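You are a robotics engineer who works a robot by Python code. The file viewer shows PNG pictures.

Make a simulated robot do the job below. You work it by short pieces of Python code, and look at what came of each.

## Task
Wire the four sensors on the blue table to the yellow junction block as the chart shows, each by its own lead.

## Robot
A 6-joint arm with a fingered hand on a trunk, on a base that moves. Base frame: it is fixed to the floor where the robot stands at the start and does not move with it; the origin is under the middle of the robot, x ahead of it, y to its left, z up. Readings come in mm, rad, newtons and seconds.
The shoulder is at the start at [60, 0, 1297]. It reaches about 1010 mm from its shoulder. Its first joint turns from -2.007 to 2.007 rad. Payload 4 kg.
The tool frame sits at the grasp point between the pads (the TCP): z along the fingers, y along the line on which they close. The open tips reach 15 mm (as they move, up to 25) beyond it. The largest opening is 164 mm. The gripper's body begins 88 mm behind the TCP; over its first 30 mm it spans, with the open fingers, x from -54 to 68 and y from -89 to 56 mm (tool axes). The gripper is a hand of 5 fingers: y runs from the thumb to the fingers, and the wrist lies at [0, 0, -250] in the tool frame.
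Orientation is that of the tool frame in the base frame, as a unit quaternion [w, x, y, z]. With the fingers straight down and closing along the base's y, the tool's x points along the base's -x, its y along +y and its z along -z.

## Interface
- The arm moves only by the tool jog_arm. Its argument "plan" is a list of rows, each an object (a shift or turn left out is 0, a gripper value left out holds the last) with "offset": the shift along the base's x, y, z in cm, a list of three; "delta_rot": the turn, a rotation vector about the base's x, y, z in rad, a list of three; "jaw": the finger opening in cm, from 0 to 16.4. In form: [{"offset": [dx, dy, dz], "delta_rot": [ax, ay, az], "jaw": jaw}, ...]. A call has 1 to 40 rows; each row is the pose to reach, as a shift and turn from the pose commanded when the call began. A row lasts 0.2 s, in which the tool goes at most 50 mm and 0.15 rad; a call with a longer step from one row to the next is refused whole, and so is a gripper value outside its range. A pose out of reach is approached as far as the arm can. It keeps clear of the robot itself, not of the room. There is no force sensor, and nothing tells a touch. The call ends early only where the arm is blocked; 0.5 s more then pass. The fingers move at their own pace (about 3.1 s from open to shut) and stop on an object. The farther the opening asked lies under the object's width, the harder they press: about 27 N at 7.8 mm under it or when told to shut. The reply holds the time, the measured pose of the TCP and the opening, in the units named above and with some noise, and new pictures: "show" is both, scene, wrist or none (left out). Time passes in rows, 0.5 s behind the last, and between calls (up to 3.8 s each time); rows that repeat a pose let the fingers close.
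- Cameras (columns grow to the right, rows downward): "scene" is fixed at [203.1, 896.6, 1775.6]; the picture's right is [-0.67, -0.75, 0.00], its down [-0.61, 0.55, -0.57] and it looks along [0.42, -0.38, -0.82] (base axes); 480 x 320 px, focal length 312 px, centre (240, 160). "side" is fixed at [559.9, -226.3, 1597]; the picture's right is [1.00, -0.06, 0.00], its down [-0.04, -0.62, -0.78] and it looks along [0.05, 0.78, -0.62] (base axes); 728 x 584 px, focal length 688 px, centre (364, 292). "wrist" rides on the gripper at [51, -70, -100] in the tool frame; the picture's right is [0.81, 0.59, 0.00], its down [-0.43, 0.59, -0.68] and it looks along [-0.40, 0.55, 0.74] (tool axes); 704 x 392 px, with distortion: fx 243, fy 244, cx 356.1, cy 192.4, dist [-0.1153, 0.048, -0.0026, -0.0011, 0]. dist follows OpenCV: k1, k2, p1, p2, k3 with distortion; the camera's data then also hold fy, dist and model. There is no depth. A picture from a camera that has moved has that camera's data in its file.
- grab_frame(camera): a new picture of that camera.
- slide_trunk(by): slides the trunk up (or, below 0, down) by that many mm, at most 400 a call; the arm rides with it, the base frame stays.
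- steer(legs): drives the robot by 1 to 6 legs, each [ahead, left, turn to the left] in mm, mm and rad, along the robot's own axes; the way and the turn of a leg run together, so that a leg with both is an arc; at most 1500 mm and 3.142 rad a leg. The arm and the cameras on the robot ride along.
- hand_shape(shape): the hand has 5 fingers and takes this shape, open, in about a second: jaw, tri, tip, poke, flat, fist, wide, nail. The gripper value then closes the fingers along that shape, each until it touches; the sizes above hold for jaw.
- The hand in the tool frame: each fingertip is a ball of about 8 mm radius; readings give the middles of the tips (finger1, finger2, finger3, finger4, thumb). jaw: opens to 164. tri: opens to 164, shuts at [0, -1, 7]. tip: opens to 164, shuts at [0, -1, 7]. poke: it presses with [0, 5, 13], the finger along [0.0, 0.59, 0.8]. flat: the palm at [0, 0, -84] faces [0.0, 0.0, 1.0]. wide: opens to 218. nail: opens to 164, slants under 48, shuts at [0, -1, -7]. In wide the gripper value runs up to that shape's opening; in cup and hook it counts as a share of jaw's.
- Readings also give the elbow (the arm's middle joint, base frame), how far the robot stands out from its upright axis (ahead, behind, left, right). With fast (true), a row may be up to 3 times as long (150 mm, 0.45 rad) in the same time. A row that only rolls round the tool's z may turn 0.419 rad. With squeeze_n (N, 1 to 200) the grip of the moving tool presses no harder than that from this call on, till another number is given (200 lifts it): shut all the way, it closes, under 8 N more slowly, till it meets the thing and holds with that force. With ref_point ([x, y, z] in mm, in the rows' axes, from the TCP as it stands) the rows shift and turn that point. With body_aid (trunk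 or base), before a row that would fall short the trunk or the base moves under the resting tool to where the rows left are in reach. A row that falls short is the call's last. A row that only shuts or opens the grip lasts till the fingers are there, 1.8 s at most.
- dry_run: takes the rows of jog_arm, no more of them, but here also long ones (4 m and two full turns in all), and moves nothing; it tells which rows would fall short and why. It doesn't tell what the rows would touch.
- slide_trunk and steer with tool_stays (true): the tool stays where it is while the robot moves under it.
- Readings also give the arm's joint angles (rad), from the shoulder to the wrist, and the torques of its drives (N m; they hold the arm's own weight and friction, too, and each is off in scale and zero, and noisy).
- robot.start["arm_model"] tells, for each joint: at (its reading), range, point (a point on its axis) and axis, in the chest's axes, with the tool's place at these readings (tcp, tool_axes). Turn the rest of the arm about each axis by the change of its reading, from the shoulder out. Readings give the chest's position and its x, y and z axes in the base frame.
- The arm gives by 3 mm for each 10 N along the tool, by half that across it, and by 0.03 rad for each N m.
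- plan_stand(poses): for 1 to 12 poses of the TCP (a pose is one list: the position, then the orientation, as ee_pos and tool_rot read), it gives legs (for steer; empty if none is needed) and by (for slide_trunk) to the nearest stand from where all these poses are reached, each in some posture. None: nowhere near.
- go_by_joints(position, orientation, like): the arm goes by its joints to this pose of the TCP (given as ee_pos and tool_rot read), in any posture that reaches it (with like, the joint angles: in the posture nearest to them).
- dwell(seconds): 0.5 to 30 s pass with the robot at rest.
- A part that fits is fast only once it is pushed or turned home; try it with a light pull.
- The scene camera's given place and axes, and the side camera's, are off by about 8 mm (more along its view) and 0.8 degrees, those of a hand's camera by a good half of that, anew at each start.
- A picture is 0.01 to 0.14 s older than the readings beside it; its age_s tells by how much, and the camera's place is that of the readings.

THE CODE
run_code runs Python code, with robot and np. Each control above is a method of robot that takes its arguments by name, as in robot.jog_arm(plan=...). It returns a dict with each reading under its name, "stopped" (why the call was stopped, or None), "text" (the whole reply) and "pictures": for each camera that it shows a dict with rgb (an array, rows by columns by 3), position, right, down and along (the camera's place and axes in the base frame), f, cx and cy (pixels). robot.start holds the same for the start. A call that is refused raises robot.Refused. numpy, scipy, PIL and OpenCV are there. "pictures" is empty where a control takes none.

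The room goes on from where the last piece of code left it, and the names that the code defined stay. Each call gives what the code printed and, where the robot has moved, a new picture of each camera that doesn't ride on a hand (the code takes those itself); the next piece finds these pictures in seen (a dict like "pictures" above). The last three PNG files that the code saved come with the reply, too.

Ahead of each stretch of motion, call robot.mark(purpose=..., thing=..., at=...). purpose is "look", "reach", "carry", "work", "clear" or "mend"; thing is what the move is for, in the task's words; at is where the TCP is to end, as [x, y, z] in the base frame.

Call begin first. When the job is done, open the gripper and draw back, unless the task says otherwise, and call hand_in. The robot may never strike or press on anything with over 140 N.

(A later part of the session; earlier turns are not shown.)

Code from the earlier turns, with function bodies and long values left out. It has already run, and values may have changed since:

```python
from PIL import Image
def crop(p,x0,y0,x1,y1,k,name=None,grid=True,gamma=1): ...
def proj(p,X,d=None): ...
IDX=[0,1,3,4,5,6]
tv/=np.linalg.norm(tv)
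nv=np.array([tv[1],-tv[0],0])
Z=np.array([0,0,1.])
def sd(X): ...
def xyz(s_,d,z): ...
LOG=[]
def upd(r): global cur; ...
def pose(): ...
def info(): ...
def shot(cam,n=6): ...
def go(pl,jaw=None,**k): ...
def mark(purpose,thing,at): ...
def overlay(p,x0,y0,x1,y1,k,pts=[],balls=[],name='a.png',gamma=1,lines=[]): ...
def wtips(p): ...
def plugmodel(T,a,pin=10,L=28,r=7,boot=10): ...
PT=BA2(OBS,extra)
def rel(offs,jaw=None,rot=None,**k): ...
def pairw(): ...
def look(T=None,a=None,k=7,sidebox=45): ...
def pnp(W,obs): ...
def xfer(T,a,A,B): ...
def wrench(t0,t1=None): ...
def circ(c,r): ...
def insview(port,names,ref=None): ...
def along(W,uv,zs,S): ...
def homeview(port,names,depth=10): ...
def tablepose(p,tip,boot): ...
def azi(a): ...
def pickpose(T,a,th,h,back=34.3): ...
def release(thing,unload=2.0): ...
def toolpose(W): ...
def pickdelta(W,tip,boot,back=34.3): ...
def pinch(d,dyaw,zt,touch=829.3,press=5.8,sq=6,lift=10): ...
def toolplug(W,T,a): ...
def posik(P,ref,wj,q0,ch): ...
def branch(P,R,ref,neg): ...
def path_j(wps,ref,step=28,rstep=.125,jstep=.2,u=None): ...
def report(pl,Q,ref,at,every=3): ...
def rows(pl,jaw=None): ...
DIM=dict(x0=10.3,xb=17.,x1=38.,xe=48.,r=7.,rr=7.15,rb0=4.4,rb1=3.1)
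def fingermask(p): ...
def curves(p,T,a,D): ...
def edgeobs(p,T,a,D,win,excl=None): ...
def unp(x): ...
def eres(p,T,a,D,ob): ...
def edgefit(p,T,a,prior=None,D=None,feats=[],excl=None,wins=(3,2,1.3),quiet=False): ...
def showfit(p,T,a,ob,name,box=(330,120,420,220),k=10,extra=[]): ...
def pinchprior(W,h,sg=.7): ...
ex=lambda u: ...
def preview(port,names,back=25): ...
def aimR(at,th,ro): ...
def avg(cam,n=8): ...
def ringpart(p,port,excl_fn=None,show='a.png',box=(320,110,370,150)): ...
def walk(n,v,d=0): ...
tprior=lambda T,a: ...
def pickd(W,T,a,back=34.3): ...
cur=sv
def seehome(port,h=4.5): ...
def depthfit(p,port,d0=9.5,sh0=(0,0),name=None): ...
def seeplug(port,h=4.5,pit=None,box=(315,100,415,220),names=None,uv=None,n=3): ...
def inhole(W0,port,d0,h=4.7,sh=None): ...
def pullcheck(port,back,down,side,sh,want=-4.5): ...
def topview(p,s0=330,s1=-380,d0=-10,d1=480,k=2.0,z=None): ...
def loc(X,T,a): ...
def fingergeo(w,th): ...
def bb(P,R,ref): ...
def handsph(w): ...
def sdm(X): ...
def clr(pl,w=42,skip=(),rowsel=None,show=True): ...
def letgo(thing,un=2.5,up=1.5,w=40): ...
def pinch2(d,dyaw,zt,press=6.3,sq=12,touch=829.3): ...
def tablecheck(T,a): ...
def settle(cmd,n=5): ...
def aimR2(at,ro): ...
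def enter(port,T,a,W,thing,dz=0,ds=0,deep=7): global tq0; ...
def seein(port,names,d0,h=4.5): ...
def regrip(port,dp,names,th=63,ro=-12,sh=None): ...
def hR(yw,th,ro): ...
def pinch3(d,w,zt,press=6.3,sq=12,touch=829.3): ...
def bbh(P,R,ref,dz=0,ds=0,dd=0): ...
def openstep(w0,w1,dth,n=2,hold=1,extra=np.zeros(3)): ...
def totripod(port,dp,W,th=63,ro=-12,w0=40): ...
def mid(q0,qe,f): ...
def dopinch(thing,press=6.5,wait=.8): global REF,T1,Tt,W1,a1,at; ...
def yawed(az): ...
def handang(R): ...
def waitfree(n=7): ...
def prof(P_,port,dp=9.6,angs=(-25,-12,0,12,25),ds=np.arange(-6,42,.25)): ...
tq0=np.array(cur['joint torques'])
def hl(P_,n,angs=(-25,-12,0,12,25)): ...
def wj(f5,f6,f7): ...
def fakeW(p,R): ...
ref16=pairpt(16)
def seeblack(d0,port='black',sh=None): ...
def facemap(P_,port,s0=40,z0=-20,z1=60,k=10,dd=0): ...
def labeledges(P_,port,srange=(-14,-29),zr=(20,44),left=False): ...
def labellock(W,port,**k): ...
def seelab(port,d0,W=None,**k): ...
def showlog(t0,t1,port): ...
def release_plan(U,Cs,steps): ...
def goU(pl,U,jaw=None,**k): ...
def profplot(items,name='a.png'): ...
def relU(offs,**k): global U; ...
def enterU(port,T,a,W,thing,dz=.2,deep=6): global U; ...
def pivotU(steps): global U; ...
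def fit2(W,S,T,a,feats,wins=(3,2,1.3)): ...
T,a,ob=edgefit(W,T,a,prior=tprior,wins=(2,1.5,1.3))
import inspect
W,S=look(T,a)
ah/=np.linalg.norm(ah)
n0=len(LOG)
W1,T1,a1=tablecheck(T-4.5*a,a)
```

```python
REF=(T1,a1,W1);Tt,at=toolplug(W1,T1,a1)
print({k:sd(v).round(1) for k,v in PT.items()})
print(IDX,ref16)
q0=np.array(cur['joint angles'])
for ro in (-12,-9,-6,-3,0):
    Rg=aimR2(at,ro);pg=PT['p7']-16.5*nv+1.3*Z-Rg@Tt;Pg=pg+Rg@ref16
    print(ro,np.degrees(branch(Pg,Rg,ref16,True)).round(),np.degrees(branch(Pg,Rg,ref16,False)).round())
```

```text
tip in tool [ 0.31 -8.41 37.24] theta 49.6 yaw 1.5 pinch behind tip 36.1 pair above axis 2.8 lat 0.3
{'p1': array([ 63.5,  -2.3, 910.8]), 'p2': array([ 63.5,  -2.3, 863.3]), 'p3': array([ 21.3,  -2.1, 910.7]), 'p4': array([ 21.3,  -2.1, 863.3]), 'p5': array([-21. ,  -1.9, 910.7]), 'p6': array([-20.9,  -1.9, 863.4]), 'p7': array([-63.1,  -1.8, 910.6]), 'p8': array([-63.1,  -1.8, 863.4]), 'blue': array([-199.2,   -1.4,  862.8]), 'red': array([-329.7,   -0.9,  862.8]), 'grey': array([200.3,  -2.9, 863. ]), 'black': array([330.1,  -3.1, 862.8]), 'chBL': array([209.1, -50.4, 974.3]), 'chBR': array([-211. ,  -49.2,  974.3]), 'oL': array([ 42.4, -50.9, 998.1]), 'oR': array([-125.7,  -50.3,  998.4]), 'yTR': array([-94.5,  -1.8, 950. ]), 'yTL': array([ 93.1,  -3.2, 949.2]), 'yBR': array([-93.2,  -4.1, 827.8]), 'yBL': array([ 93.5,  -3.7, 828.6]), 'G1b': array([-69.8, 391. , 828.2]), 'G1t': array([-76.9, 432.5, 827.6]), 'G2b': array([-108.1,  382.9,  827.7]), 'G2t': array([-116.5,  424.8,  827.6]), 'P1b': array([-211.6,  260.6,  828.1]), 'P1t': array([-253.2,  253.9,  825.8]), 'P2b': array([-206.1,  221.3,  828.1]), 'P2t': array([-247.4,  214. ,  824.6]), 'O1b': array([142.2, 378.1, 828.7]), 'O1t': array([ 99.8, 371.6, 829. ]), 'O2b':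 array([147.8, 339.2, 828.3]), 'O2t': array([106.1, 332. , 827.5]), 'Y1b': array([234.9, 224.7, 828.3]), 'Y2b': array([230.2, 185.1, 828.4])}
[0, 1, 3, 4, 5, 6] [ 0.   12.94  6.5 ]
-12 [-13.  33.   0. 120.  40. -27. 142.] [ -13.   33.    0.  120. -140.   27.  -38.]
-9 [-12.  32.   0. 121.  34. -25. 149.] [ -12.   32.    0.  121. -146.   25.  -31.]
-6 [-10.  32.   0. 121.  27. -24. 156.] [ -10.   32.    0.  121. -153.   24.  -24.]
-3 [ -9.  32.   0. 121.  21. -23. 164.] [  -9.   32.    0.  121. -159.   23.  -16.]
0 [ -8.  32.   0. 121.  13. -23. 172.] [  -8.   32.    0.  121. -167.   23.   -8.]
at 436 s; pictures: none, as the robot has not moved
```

```python
print([np.degrees(j['range']).round() for j in robot.start['arm_model']['joints']] if isinstance(robot.start['arm_model'],dict) and 'joints' in robot.start['arm_model'] else robot.start['arm_model'])
ro=-9
Rg=aimR2(at,ro);pg=PT['p7']-16.5*nv+1.3*Z-Rg@Tt;Pg=pg+Rg@ref16
qe=branch(Pg,Rg,ref16,True);q0=np.array(cur['joint angles'])
print(sd(Pg),sd(pose()[0]+pose()[1]@ref16))
P0=pose()[0]+pose()[1]@ref16
def trial(wps):
    pl,Q=path_j(wps,ref16);report(pl,Q,ref16,at,2);clr(pl,16);return pl,Q
pl,Q=trial([(P0+25*Z-6*ah,wj(0,0,0)),(xyz(55,300,905),wj(.1,.15,.25)),(xyz(-10,220,935),wj(.5,.55,.6)),(xyz(-55,130,930),wj(.9,.9,.9)),(Pg,wj(1,1,1))])
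```

```text
{'at': [-0.69639, 0.2042, 0.0, 2.12459, 0.0007, 0.81228, -0.87476], 'range': [[-1.95477, 1.95477], [-0.31416, 2.70526], [0.0, 0.0], [0.03491, 2.56563], [-2.86234, 2.86234], [-1.41372, 1.41372], [-3.00197, 3.00197]], 'point': [[59.1, -2.1, -99.6], [59.0, -2.3, 0.4], [75.4, 11.3, 104.0], [142.9, 67.4, 338.1], [235.6, 145.0, 277.7], [388.8, 273.4, 89.0], [388.9, 273.6, 19.0]], 'axis': [[0.0007, 0.0018, -1.0], [-0.6415, 0.7671, 0.0009], [0.0, 0.0, 0.0], [-0.6415, 0.7671, 0.0009], [0.5576, 0.4671, -0.6862], [-0.6412, 0.7674, 0.0014], [0.0009, 0.0025, -1.0]], 'slides': [False, False, False, False, False, False, False], 'tcp': [389.0, 274.0, -161.0], 'tool_axes': [[-1.0, 0.0, -0.0009], [0.0, 1.0, 0.0025], [0.0009, 0.0025, -1.0]]}
[-63.14  51.97 915.6 ] [ 89.27 362.5  830.53]
0 [ 89. 362. 836.] az 135.0 pitch -0.0 wrist [ -40.  227. 1013.] q [-11.  45. 115.  44.  63.  18.]
2 [ 79. 347. 873.] az 131.0 pitch -4.0 wrist [ -52.  232. 1062.] q [-10.  37. 119.  44.  61.  22.]
4 [ 68. 325. 892.] az 120.0 pitch -10.0 wrist [ -57.  237. 1098.] q [ -9.  31. 121.  44.  56.  35.]
6 [ 57. 303. 903.] az 108.0 pitch -16.0 wrist [ -60.  244. 1124.] q [ -9.  27. 123.  43.  50.  49.]
8 [ 42. 282. 915.] az 95.0 pitch -22.0 wrist [ -62.  256. 1148.] q [ -9.  22. 125.  43.  43.  61.]
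10 [ 24. 262. 925.] az 80.0 pitch -27.0 wrist [ -63.  274. 1166.] q [-10.  17. 128.  42.  34.  73.]
12 [  6. 242. 932.] az 64.0 pitch -28.0 wrist [ -61.  292. 1175.] q [-10.  14. 131.  40.  24.  85.]
14 [-11. 219. 935.] az 49.0 pitch -27.0 wrist [ -57.  302. 1174.] q [-11.  13. 133.  39.  14.  97.]
16 [-26. 194. 934.] az 34.0 pitch -22.0 wrist [ -53.  306. 1164.] q [-12.  14. 134.  38.   3. 110.]
18 [-41. 166. 933.] az 21.0 pitch -16.0 wrist [ -49.  306. 1148.] q [-12.  17. 134.  36.  -7. 124.]
20 [-56. 127. 930.] az 10.0 pitch -8.0 wrist [ -46.  291. 1127.] q [-12.  22. 131.  35. -17. 136.]
22 [-62.  74. 920.] az 2.0 pitch -2.0 wrist [ -42.  255. 1101.] q [-12.  29. 124.  34. -23. 146.]
24 [-63.  52. 916.] az -0.0 pitch 0.0 wrist [ -40.  239. 1090.] q [-12.  32. 121.  34. -25. 149.]
24 [-63.  52. 916.] az -0.0 pitch 0.0 wrist [ -40.  239. 1090.] q [-12.  32. 121.  34. -25. 149.]
rows 25 margin 13.2
tips min d [30. 51. 51. 34. 32.] min z [885. 836. 835. 882. 857.]
clear: {'table': (6.1, 0, 'f3')}
at 436 s; pictures: none, as the robot has not moved
```

```python
print(robot.dry_run(plan=rows(pl))['text'][:600])
mark('carry','orange lead plug to port 7',pg)
e,R=pose()
go([(e+2.5*Z,R),(e+8*Z-1*ah,R),(e+17*Z-3.5*ah,R),(e+27*Z-7*ah,R),(e+33*Z-10*ah,R)])
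W=shot('wrist',3)
Image.fromarray(np.hstack([crop(P_,325,120,410,215,7,gamma=.7) for P_ in (REF[2],W)])).save('c.png')
```

```text
every row is in reach
fingertips at the last pose, as now bent (base frame): [[869.0, 414.0, 980.0], [822.0, 495.0, 915.0], [814.0, 518.0, 911.0], [801.0, 623.0, 942.0], [835.0, 515.0, 935.0]]
t 437.5 stopped None tcp [483.1 557.3 875.7] sd [ 82.77 356.81 875.7 ] w 16.3 q [-10.  41.   0. 115.  42.  65.  21.] 
 tips [[113.4, -36.8, -10.6], [12.0, 14.6, 7.7], [-12.1, 14.5, 8.0], [-111.2, -35.9, -8.2], [0.6, -16.1, 7.4]] 
 torq [-1.49, -20.66, 0.75, -5.65, 0.3, 0.95, -0.04]
 miss [ 1.39 -1.75 -1.9 ] [-0.06 -0.1  -0.1 ]
at 438 s; pictures: scene, side, c.png
```

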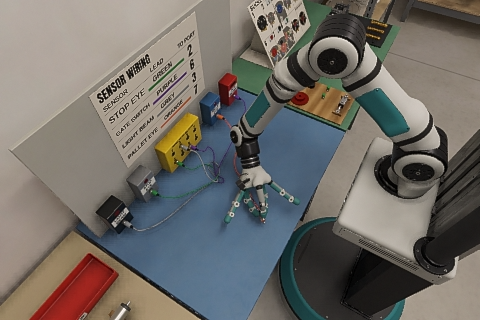

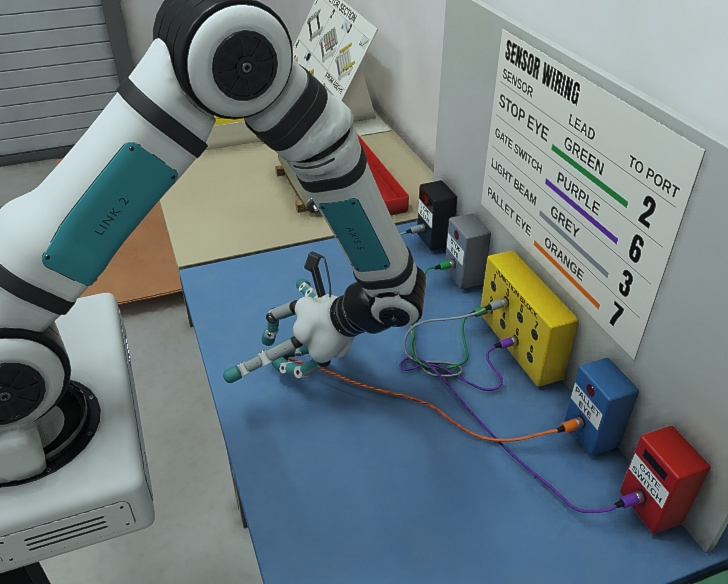

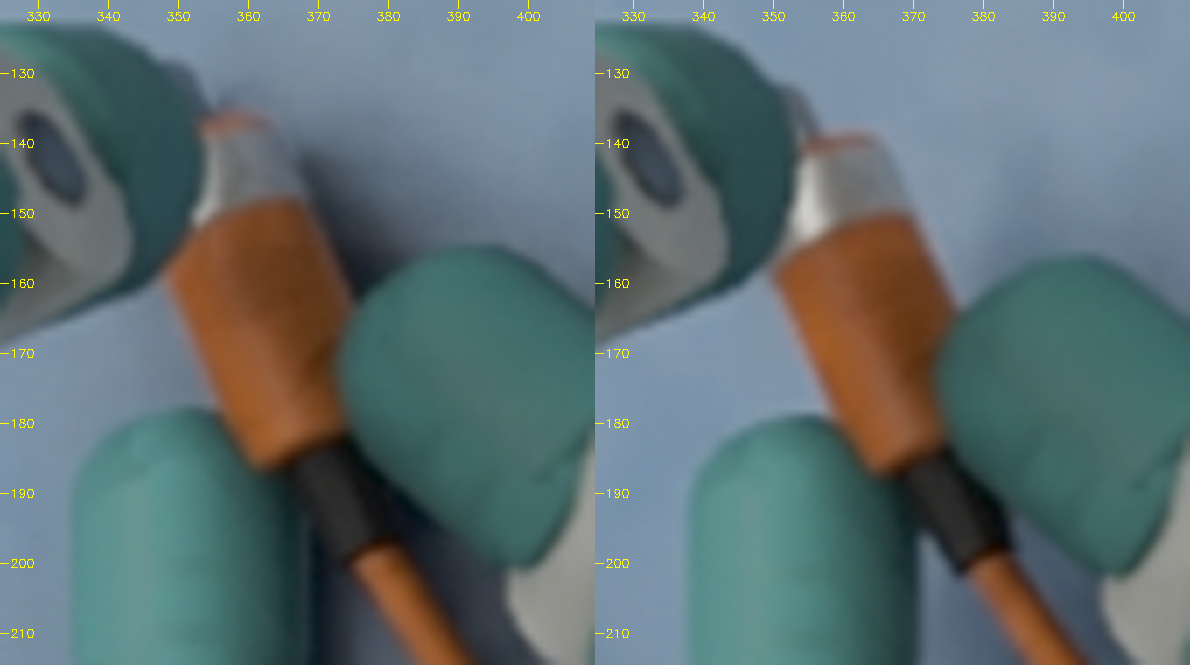

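```python
T0,a0=xfer(*REF,W);Tt,at=toolplug(W,T0,a0)
Rg=aimR2(at,ro);pg=PT['p7']-17.5*nv+1.3*Z-Rg@Tt;Pg=pg+Rg@ref16
qe=branch(Pg,Rg,ref16,True);q0=np.array(cur['joint angles'])
pl,Q=trial([(xyz(55,300,905),wj(.1,.15,.22)),(xyz(-10,220,935),wj(.5,.55,.6)),(xyz(-55,130,930),wj(.9,.9,.9)),(Pg,wj(1,1,1))])
print(np.degrees(Q[:,5]).round())
dr=robot.dry_run(plan=rows(pl))['text'];print(dr[:200])
```

```text
tip in tool [ 0.31 -8.41 37.24] theta 49.6 yaw 1.5 pinch behind tip 37.3 pair above axis 1.6 lat 0.6
0 [ 79. 352. 864.] az 134.0 pitch -1.0 wrist [ -48.  218. 1043.] q [-10.  41. 115.  42.  65.  22.]
2 [ 71. 331. 882.] az 126.0 pitch -7.0 wrist [ -53.  223. 1079.] q [-10.  35. 118.  42.  60.  32.]
4 [ 59. 307. 901.] az 114.0 pitch -14.0 wrist [ -58.  232. 1117.] q [ -9.  29. 121.  42.  54.  45.]
6 [ 46. 286. 912.] az 102.0 pitch -21.0 wrist [ -60.  245. 1142.] q [ -9.  24. 123.  41.  47.  57.]
8 [ 30. 267. 922.] az 88.0 pitch -26.0 wrist [ -62.  262. 1162.] q [ -9.  19. 126.  40.  38.  69.]
10 [ 13. 250. 930.] az 72.0 pitch -28.0 wrist [ -62.  280. 1174.] q [-10.  16. 130.  39.  29.  80.]
12 [ -4. 230. 935.] az 57.0 pitch -28.0 wrist [ -60.  294. 1177.] q [-10.  14. 132.  38.  20.  92.]
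14 [-19. 206. 935.] az 42.0 pitch -25.0 wrist [ -56.  301. 1170.] q [-11.  14. 133.  37.  10. 105.]
16 [-33. 181. 934.] az 28.0 pitch -20.0 wrist [ -52.  306. 1158.] q [-12.  15. 134.  36.  -1. 118.]
18 [-48. 150. 931.] az 16.0 pitch -13.0 wrist [ -48.  301. 1139.] q [-12.  19. 133.  35. -12. 130.]
20 [-60. 102. 926.] az 6.0 pitch -5.0 wrist [ -45.  275. 1115.] q [-12.  25. 128.  34. -20. 142.]
22 [-63.  59. 917.] az 1.0 pitch -1.0 wrist [ -41.  244. 1093.] q [-12.  31. 122.  34. -25. 148.]
23 [-63.  53. 916.] az -0.0 pitch 0.0 wrist [ -40.  240. 1090.] q [-12.  32. 121.  34. -25. 149.]
rows 24 margin 13.4
tips min d [31. 53. 53. 35. 33.] min z [911. 862. 862. 912. 885.]
clear: {}
[ 65.  63.  60.  57.  54.  51.  47.  43.  38.  34.  29.  25.  20.  15.  10.   4.  -1.  -6. -12. -17. -20. -23. -25. -25.]
every row is in reach
fingertips at the last pose, as now bent (base frame): [[867.0, 415.0, 982.0], [820.0, 496.0, 915.0], [812.0, 518.0, 913.0], [798.0, 624.0, 944.0], [833.0, 517.0, 937.0]]
at 438 s; pictures: scene, side
```

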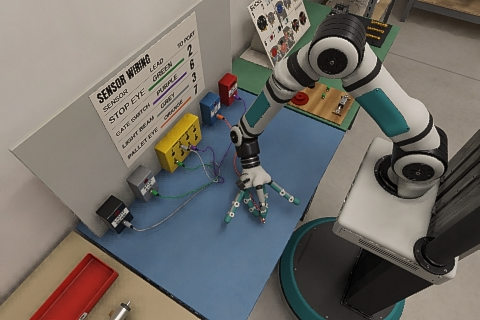

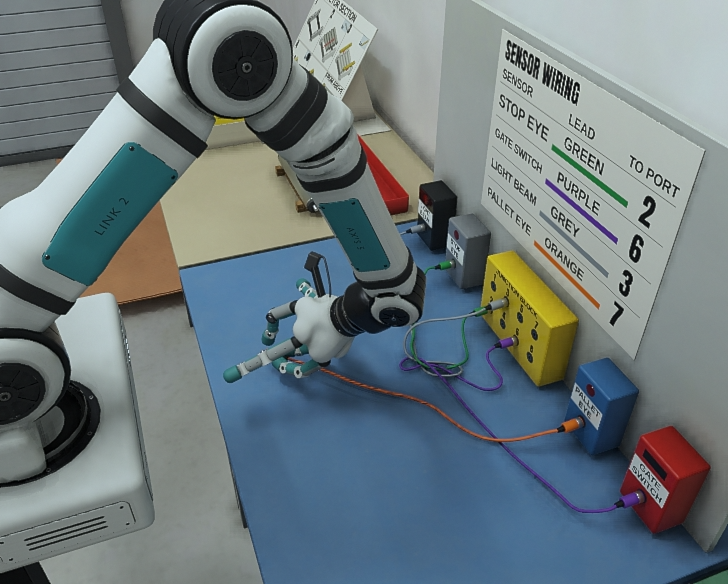

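```python
best=None
for f6 in np.arange(.50,.62,.01):
    pl_,Q_=path_j([(xyz(55,300,905),wj(.1,.15,.22)),(xyz(-10,220,935),wj(.5,f6,.6)),(xyz(-55,130,930),wj(.9,.9,.9)),(Pg,wj(1,1,1))],ref16)
    m=np.abs(Q_[:,5]).min()
    if best is None or m>best[0]: best=(m,f6,pl_,Q_)
m,f6,pl,Q=best;print(np.degrees(m),f6,np.degrees(Q[:,5]).round());clr(pl,16)
dr=robot.dry_run(plan=rows(pl))['text'];print(dr[:60])
if dr.startswith('every row'):
    mark('carry','orange lead plug to port 7',pg)
    r=go(pl);print(r['text'][:300])
```

```text
2.270043590193934 0.5800000000000001 [ 65.  63.  60.  57.  54.  51.  47.  42.  38.  33.  28.  23.  17.  13.   8.   3.  -2.  -7. -12. -16. -20. -23. -25. -25.]
clear: {}
every row is in reach
fingertips at the last pose, as now be
t 442.9 stopped None tcp [818.2 511.4 929.6] sd [-58.83  49.65 929.6 ] w 16.3 q [-12.  32.   0. 121.  33. -25. 149.] 
 tips [[113.4, -36.8, -10.6], [10.6, 13.1, 6.8], [-10.6, 12.5, 7.2], [-110.6, -35.5, -8.6], [0.6, -16.1, 7.4]] 
 torq [-0.81, -20.41, 0.77, -7.53, -0.09, -1.04, -0.19]
 miss [-0.69  1.9   0.11] [ 0.02 -0.02  0.2 ]
time_s: 442.9
ee_pos: [818.2, 511.4, 929.6]
tool_rot: [-0.297, 0.755, -0.502, 0.301]
width: 16.3
shape: tri
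fingertips: [[113.4, -36.8, -10.6], [10.6, 13.1, 6.8], [-10.6, 12.5, 7.2], [-110.6, -35.5, -8.6], [0.6, -16.1, 7.4]]
joint angles: [-0.202, 0.557, 0.0, 2.112, 0.578, -0.442, 2.608]
joint torqu
at 443 s; pictures: scene, side
```

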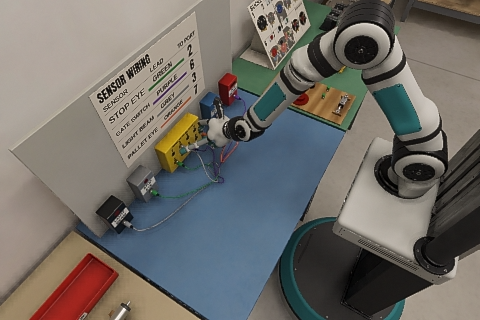

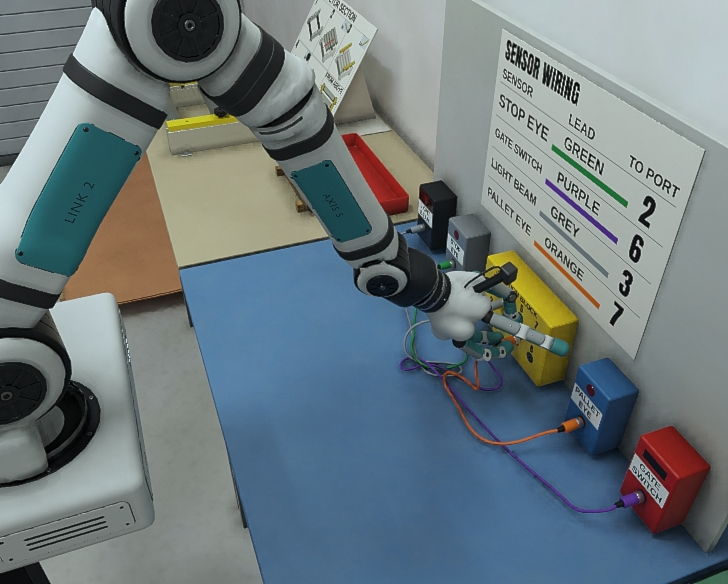

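```python
W=shot('wrist',4);S=shot('side',4)
Image.fromarray(np.hstack([crop(P_,310,100,420,230,6,gamma=.7) for P_ in (REF[2],W)])).save('c.png')
u,v=proj(S,pairw()).astype(int)
overlay(S,u-40,v-30,u+50,v+50,12,balls=[(t,8) for t in wtips(S)],name='b.png',gamma=.7)
Image.fromarray(crop(W,150,0,560,390,2.5,gamma=.8) if False else W['rgb'].astype('uint8')).resize((1408,784)).save('a.png')
```

```text
at 443 s; pictures: c.png, b.png, a.png
```

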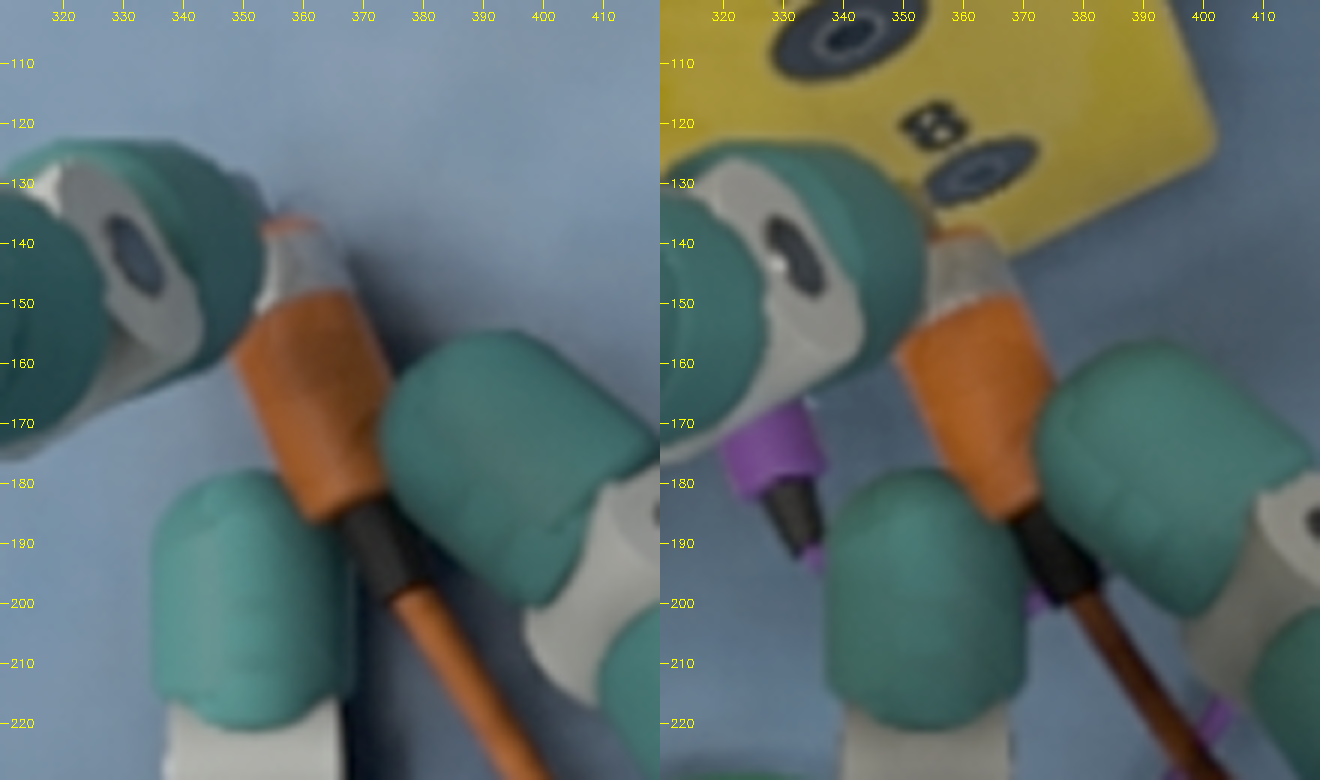

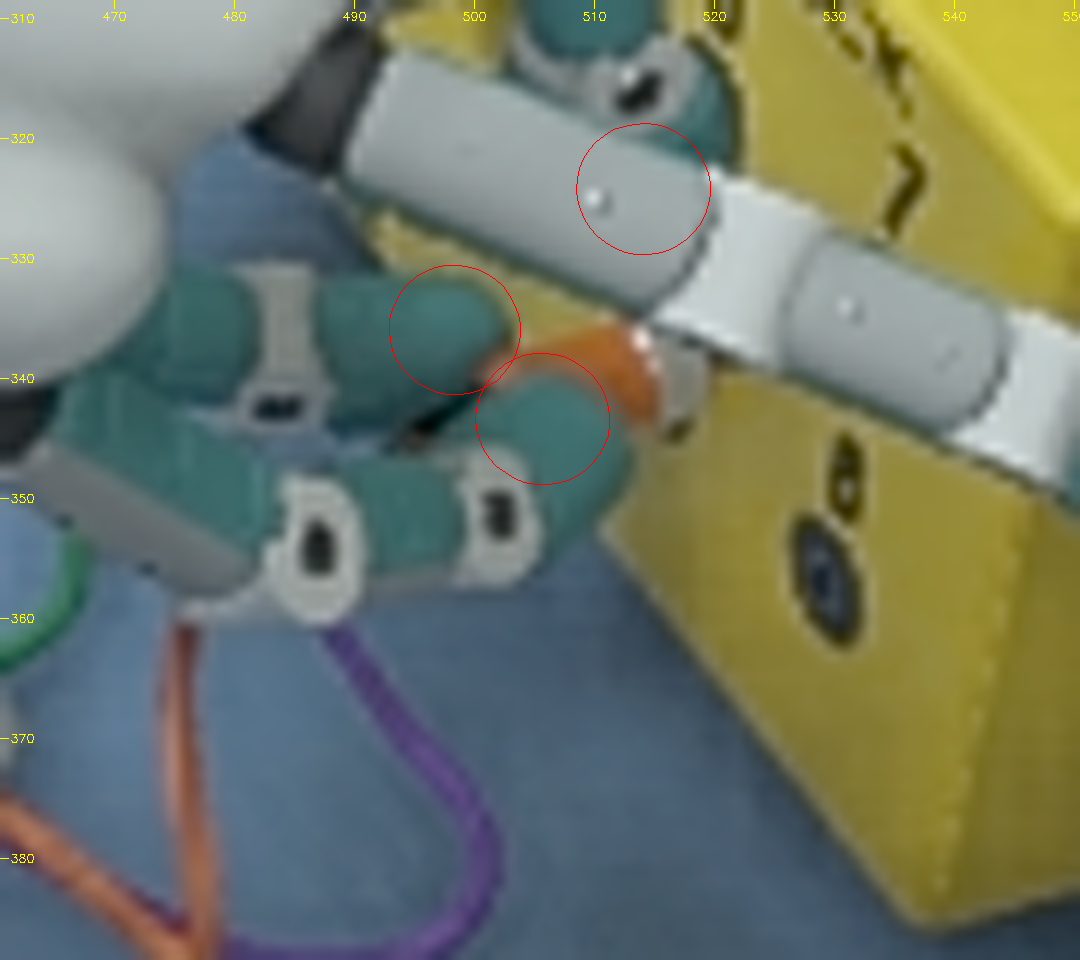

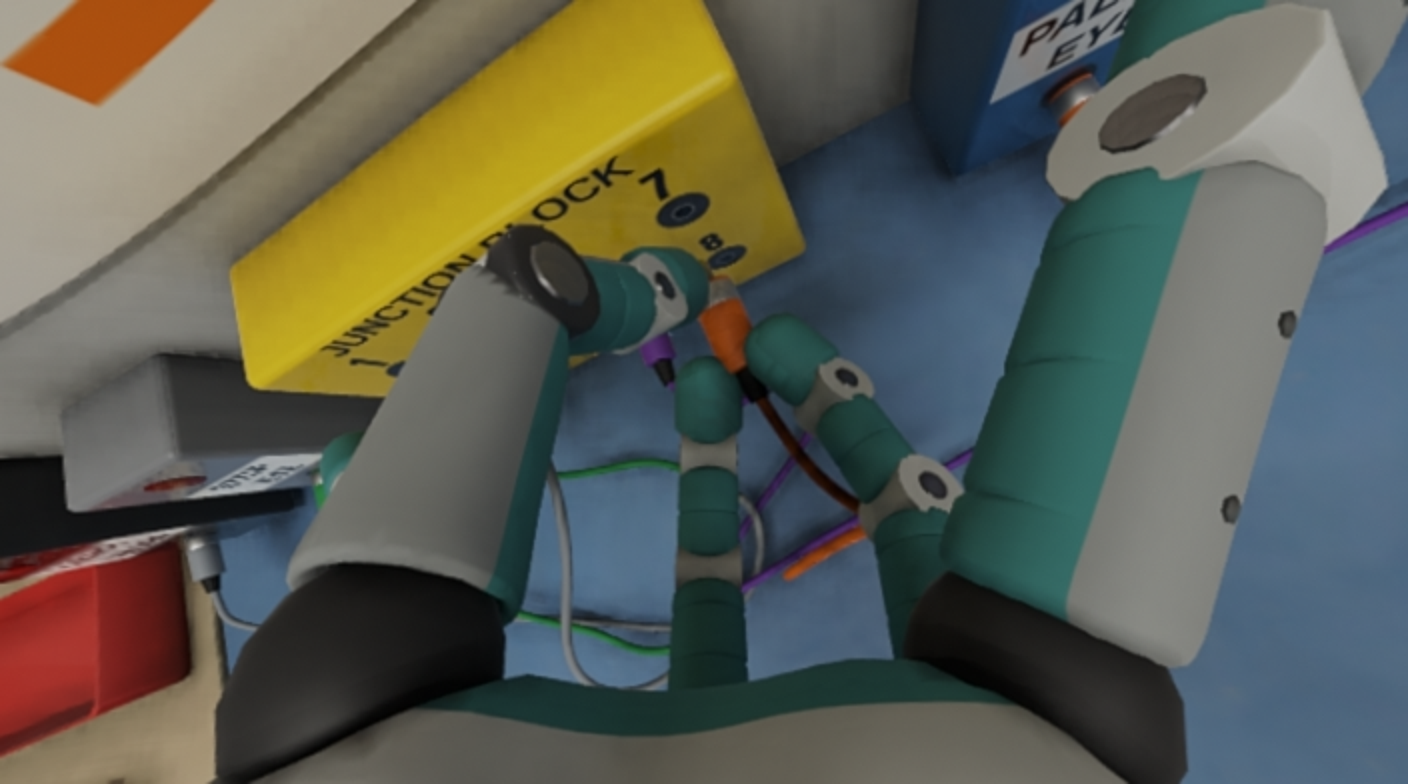

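```python
W,S,T,a,T0,a0=seeplug('p7',h=4.5,names=['p7','p8'],n=6)
print(cur['time_s'],cur['fingertips'])
```

```text
p7 [341.19 105.02] 9.19 0.09 | p8 [362.93 128.27] 8.82 0.18 | 
relock [ 0.36 -0.76 -0.08 -0.46 -0.19 -0.29] 0.002611386572709762
pred [ 1.08 17.88  2.22] yaw 0.0 pitch 0.0
fit: tip [-61.58  16.89 912.29] yaw 2.0 pitch 0.1 n 44 rms 0.15 sig [0.12 0.19 0.45] [0.31 0.21]
[ 1.49 18.66  1.7 ]
tip in tool [-0.2  -7.58 36.95] theta 49.3 yaw -0.5 pinch behind tip 36.0 pair above axis 4.1 lat -0.1
442.9 [[113.4, -36.8, -10.6], [10.6, 13.1, 6.8], [-10.6, 12.5, 7.2], [-110.6, -35.5, -8.6], [0.6, -16.1, 7.4]]
at 443 s; pictures: a.png, b.png, c.png
```

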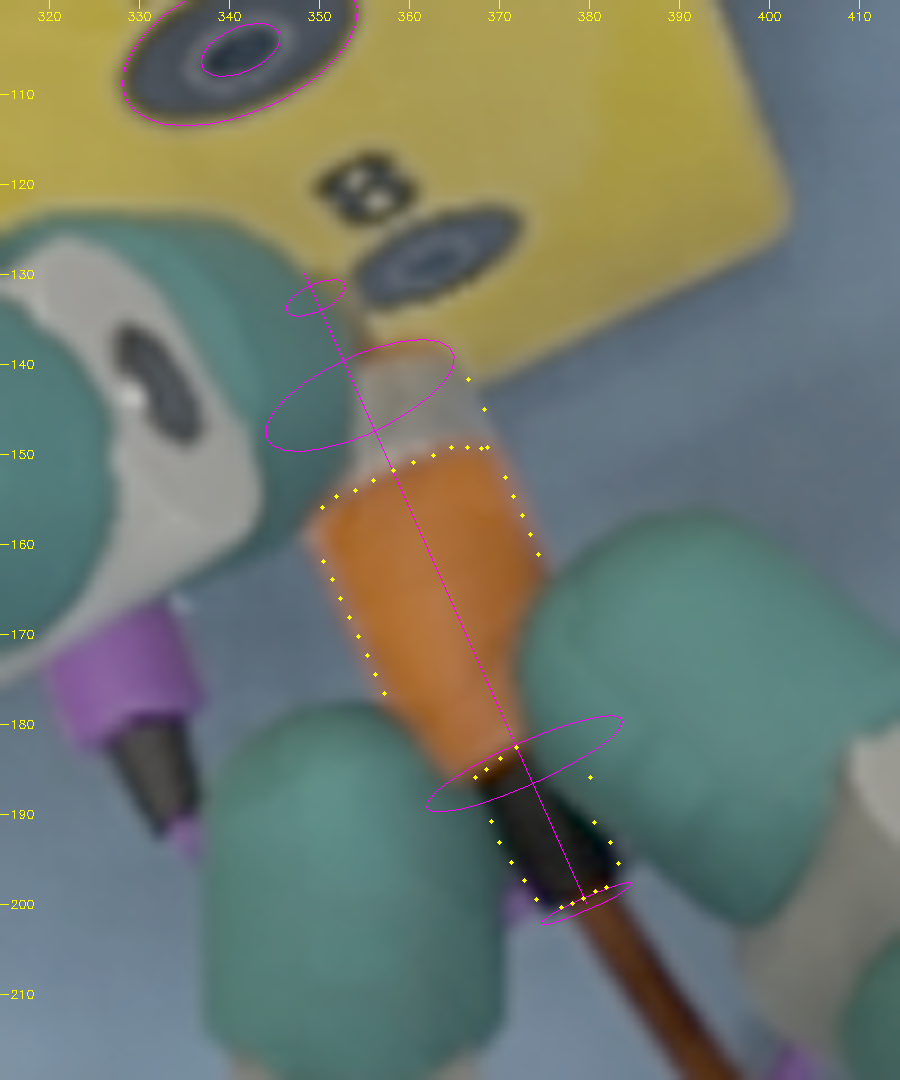

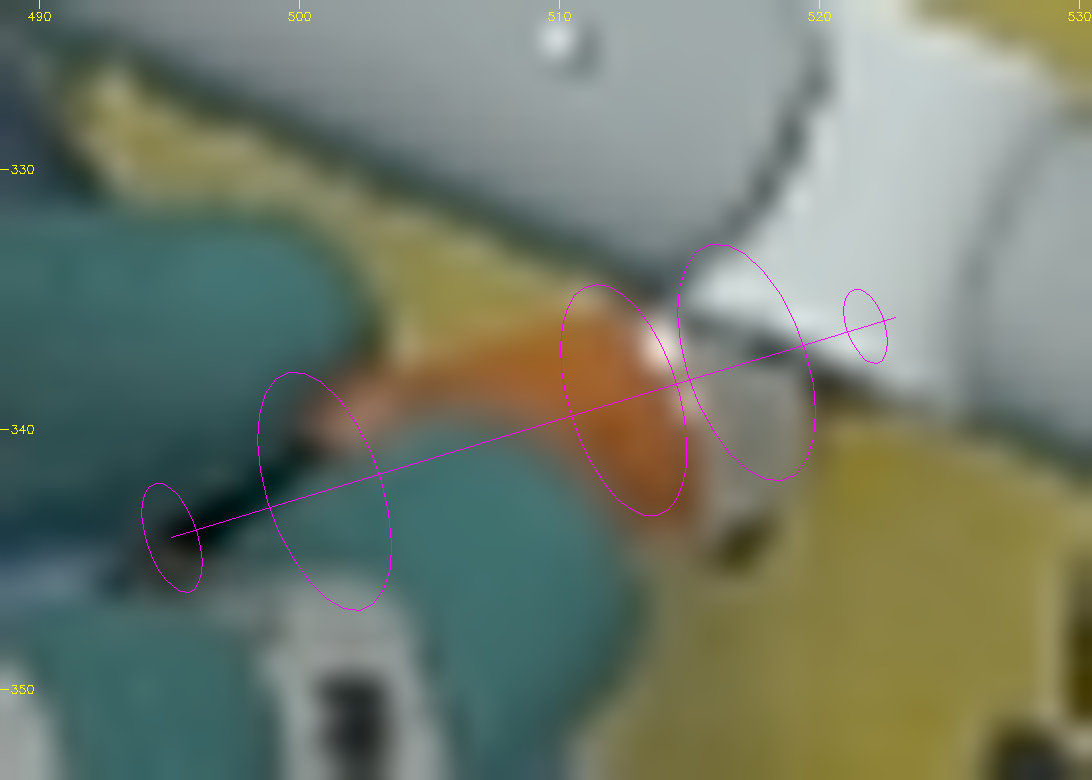

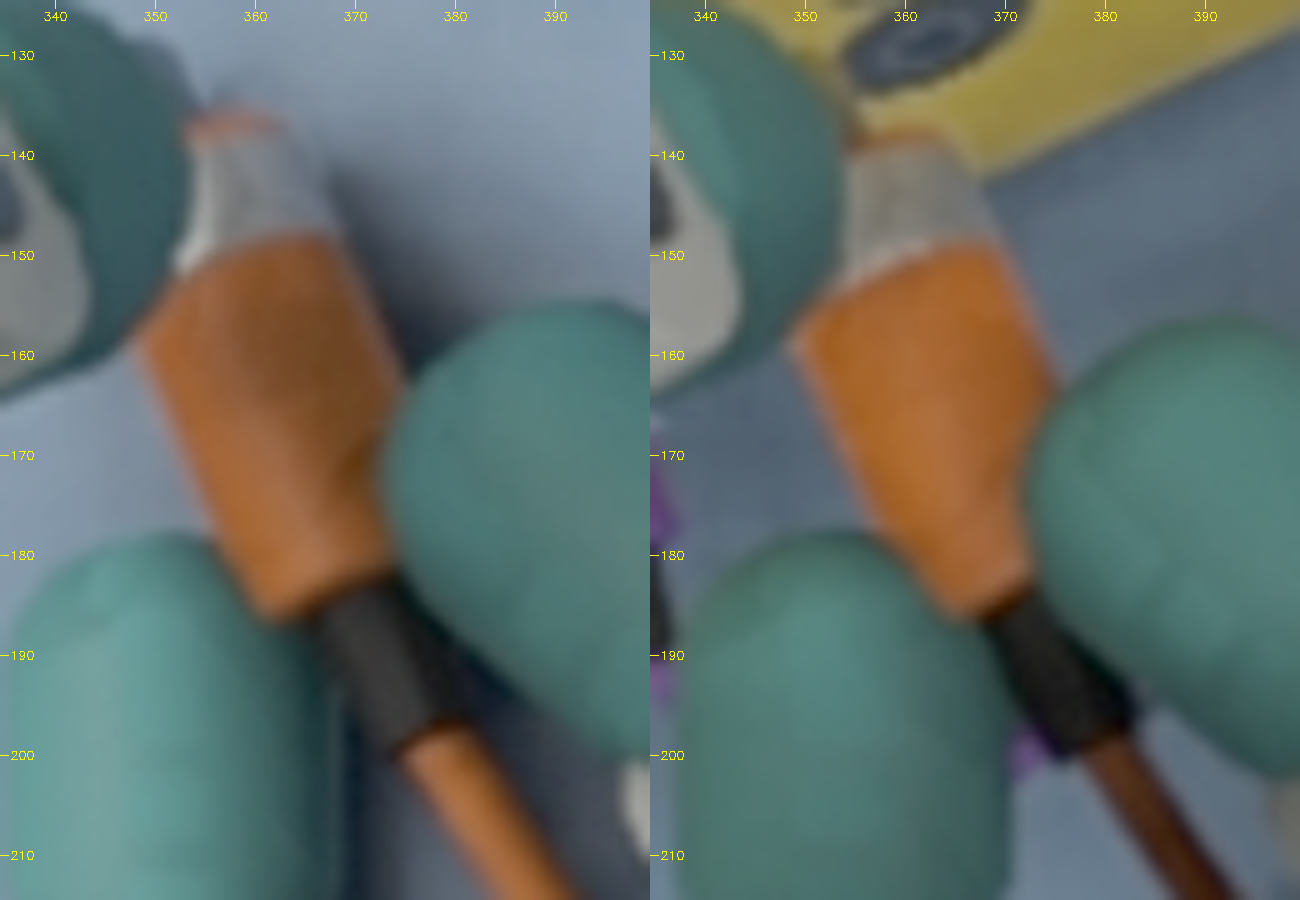

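```python
S=shot('side',12)
cam=np.array(W['position']);los=(T-20*a-cam);los/=np.linalg.norm(los);print('los',los@tv,-los@nv,los[2])
ims=[]
for k_ in (1.5,2.5,3.5):
    Tk=T+los*k_;print(k_,sd(Tk)-sd(PT['p7']))
    overlay(S,492,326,538,366,14,lines=plugmodel(Tk,a)+[circ(PT['p8'],9),circ(Tk-18.2*a,6.8)],name='tmp.png',gamma=.7);ims.append(np.array(Image.open('tmp.png').convert('RGB')))
ims.append(crop(S,492,326,538,366,14,gamma=.7))
Image.fromarray(np.vstack([np.hstack(ims[:2]),np.hstack(ims[2:])])).save('b.png')
import os;os.remove('tmp.png')
```

```text
los 0.1971018470500048 -0.2806722064869812 -0.9393476323466227
1.5 [ 1.79 18.24  0.29]
2.5 [ 1.99 17.96 -0.65]
3.5 [ 2.18 17.67 -1.59]
at 443 s; pictures: b.png
```

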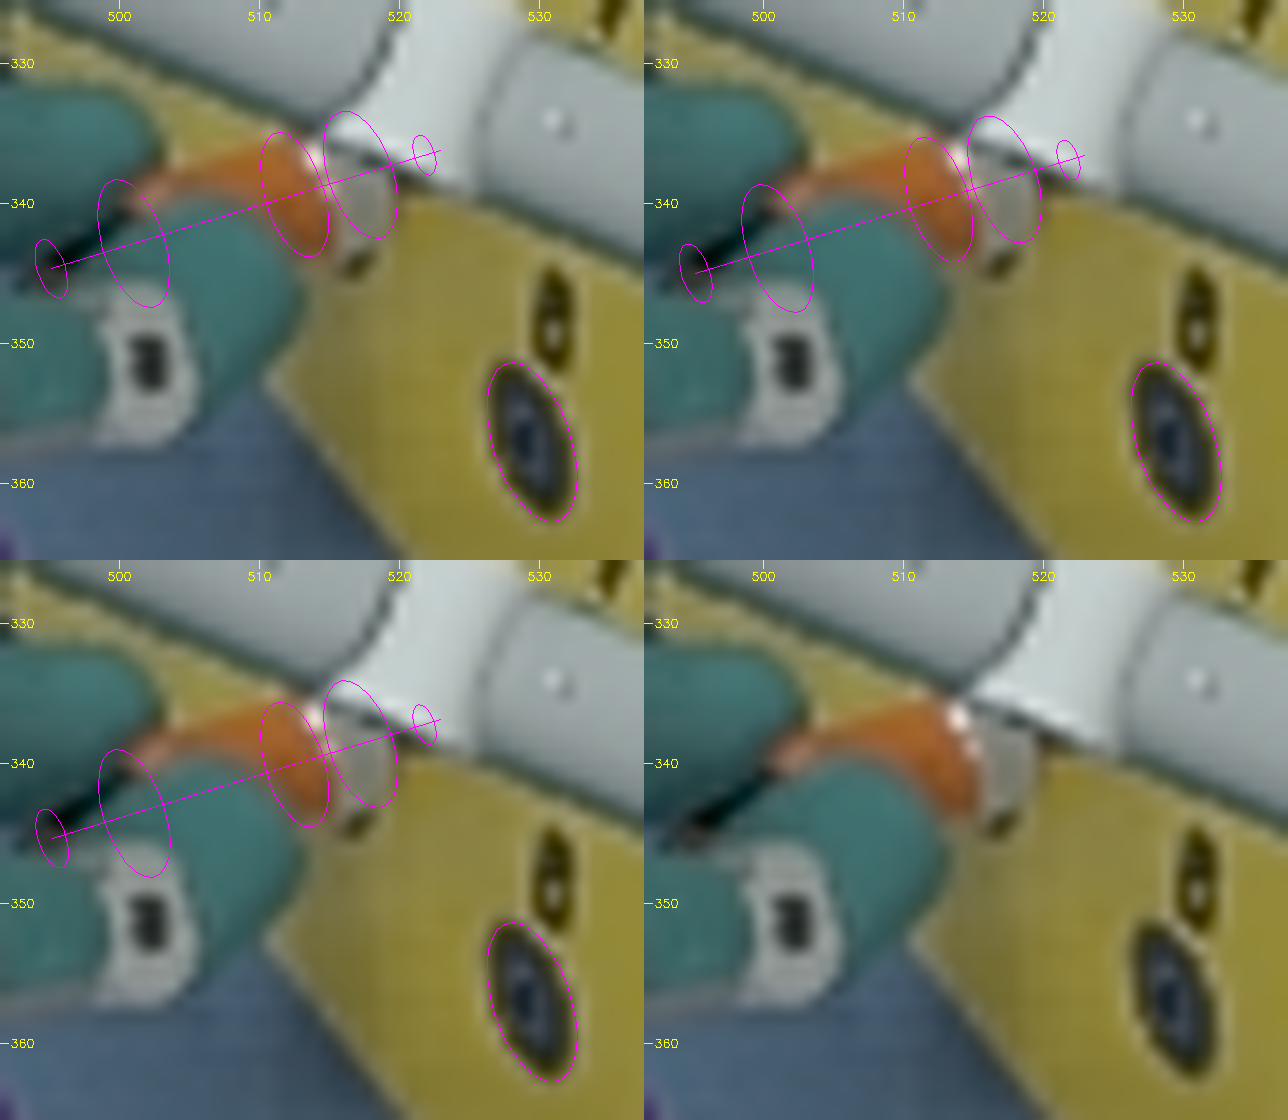

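```python
im=S['rgb'].astype(float);ch_=im[...,0]-im[...,1]
print(np.round(ch_[333:346,503:517]).astype(int))
def topsil(P_,T,a,r,xs):
    c=np.array(P_['position']);out=[]
    for x in xs:
        C=T-a*x;l=C-c;l/=np.linalg.norm(l);n=np.cross(a,l);n/=np.linalg.norm(n);n*=np.sign(n[2]);out.append(proj(P_,C+r*n))
    return np.array(out)
print(DIM)
obs=[]
for x in range(505,511):
    col=ch_[333:341,x];lo=col[0:2].min();hi=col.max();mid=(lo+hi)/2;i=np.argmax(col>mid);obs.append((x,333+i-1+(mid-col[i-1])/(col[i]-col[i-1])))
obs=np.array(obs);print(obs)
for k_ in (2,3,4):
    m=topsil(S,T+los*k_,a,6.8,np.linspace(38,18,10));print(k_,(obs[:,1]-np.interp(obs[:,0],m[:,0],m[:,1])).round(2))
print([sd(t).round(1) for t in wtips(W)])
```

```text
[[  1   5   3   1  -3  -7 -12 -14 -15 -14 -13 -12 -10 -11]
 [ -4   4   6   6   4   3   0  -2  -5  -7 -10 -12 -12 -12]
 [ -8   2   8   9  10  12  16  18  18  15   5  -5 -10 -12]
 [ -8   6  14  20  24  29  36  43  47  42  28   9  -5  -9]
 [  5  19  27  36  43  50  56  61  64  60  46  23   4  -5]
 [ 27  34  36  42  50  58  63  67  68  66  56  37  16   2]
 [ 36  29  22  24  30  40  49  59  63  64  61  48  27   8]
 [ 18   2  -8 -11  -6   5  20  38  52  59  61  53  34  12]
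 [-12 -25 -33 -35 -32 -26 -12   8  31  48  55  53  36  15]
 [-33 -38 -42 -42 -42 -41 -34 -18   5  30  45  47  34  14]
 [-39 -41 -42 -44 -45 -45 -42 -34 -17   8  30  37  27  11]
 [-39 -41 -43 -43 -44 -44 -44 -40 -30 -11  11  21  17   8]
 [-34 -39 -41 -43 -43 -43 -43 -41 -36 -23  -5   7   8   5]]
{'x0': 10.3, 'xb': np.float64(18.20179239933699), 'x1': np.float64(37.64342210467169), 'xe': np.float64(48.00938858015447), 'r': np.float64(6.607112506163685), 'rr': np.float64(6.786370197842452), 'rb0': np.float64(4.345433674530206), 'rb1': np.float64(2.6987247771367295), 'chroma': 1}
[[505.   336.42]
 [506.   336.09]
 [507.   335.96]
 [508.   335.79]
 [509.   335.48]
 [510.   335.34]]
2 [-0.58 -0.6  -0.43 -0.3  -0.32 -0.15]
3 [-0.92 -0.95 -0.78 -0.65 -0.66 -0.5 ]
4 [-1.27 -1.3  -1.13 -0.99 -1.01 -0.84]
[array([-164.9,   30.7,  981.7]), array([-71.6,  52.6, 917.1]), array([-50.7,  52.6, 913.9]), array([ 55.9,  36.4, 944.5]), array([-57.8,  33.6, 937. ])]
at 443 s; pictures: none, as the robot has not moved
```

```python
T=T+los*1.6;print(sd(T)-sd(PT['p7']));toolplug(W,T,a)
enterU('p7',T,a,W,'orange lead plug into port 7',dz=.4,deep=6.5)
W,S,dp=seein('p7',['p8'],6)
print(dp)
```

```text
[ 1.81 18.21  0.2 ]
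tip in tool [-0.74 -6.78 38.23] theta 49.3 yaw -0.5 pinch behind tip 36.4 pair above axis 5.5 lat 0.5
t 444.6 stopped None tcp [838.8 516.4 930.2] sd [-60.05  28.48 930.2 ] w 16.2 q [-12.  34.   0. 116.  41. -24. 143.] 
 tips [[113.4, -36.8, -10.6], [11.3, 13.9, 6.8], [-10.6, 12.5, 7.2], [-110.6, -35.5, -8.6], [0.6, -16.1, 7.4]] 
 torq [-0.21, -23.48, 0.66, -10.81, -0.56, -1.7, -0.1]
force by hand: push 5.7 left 0.7 up 0.7
pair [ 0.4  33.62  5.29]
command-reading [ 0.6 -3.6  0.5]
p8 [370.19 151.84] 9.2 0.35 | 
p7 depth 6.6 shift [0.58 1.37] n 14 7 rms 0.17
relock [ 0.75  0.14  0.32  0.14 -0.49 -0.11] 0.0025968456456268996
pair by picture [ 0.07 32.7   4.21]
6.60188405209777
at 445 s; pictures: scene, side, a.png, b.png
```

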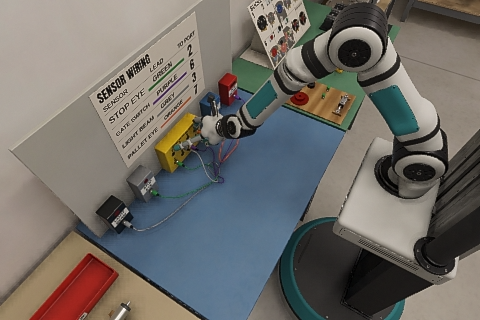

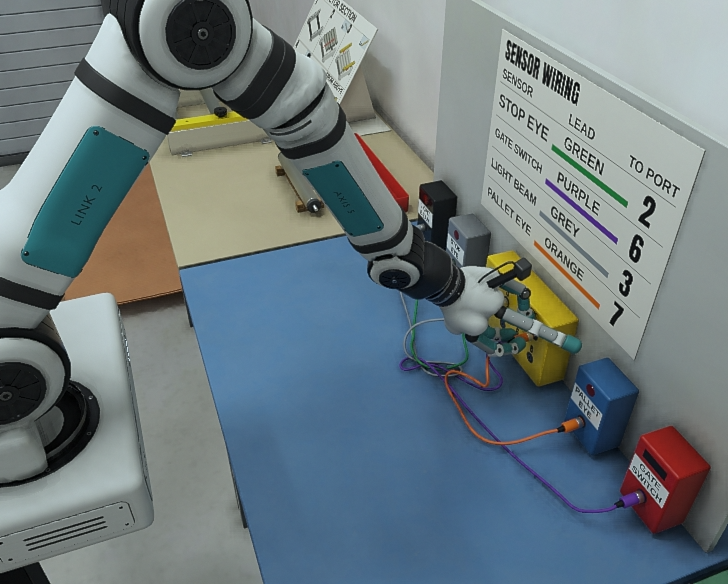

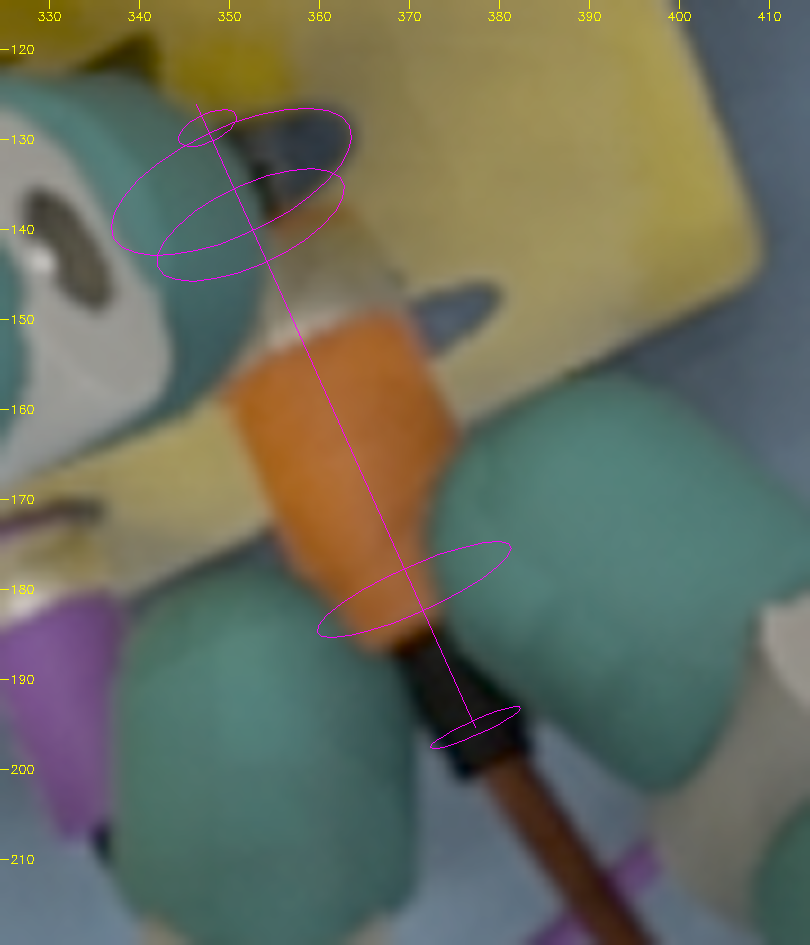

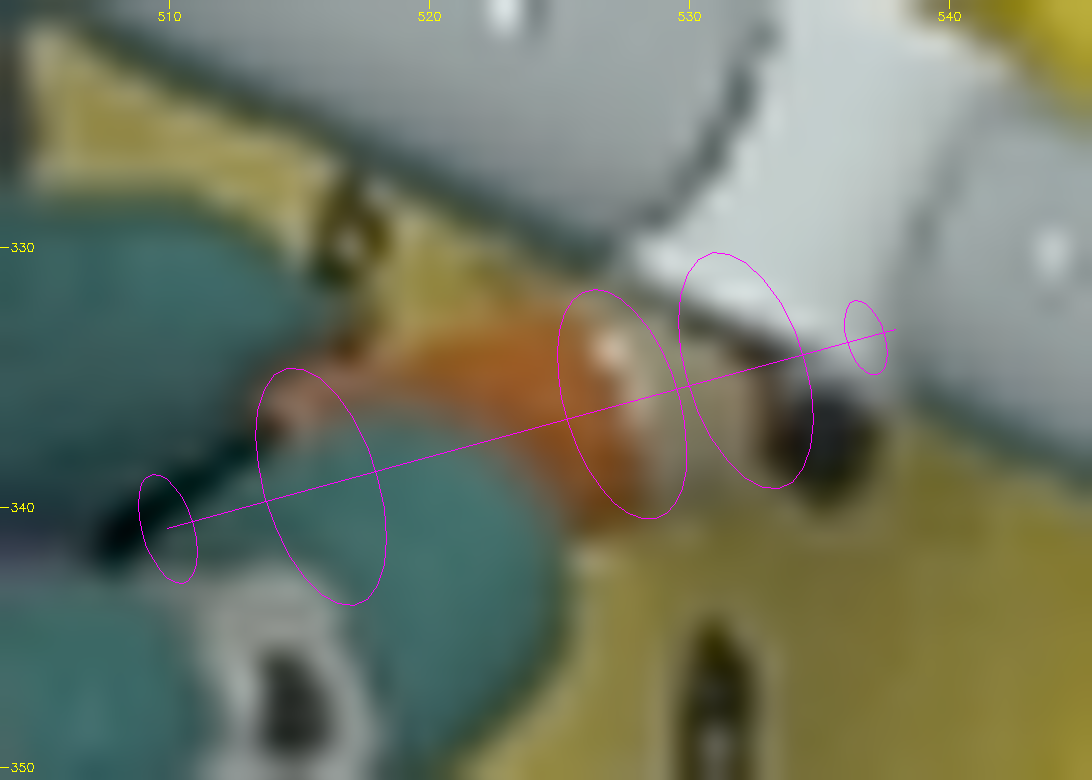

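```python
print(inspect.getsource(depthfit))
dp,cc,sh=depthfit(W,'p7',d0=3.7)
print([sd(t).round(1) for t in wtips(W)])
mark('work','orange lead plug into port 7',pose()[0]+6*nv)
pivotU([(2.5*nv+.5*Z,1.5),(5*nv+1*Z,3),(7*nv+1.4*Z,4)]);wrench(tq0)
W,S,dp=seein('p7',['p8'],8.5)
print([sd(t).round(1) for t in wtips(W)])
```

```text
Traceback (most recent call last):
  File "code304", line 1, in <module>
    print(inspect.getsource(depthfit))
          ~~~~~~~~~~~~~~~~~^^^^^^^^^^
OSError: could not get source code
at 445 s; pictures: none, as the robot has not moved
```

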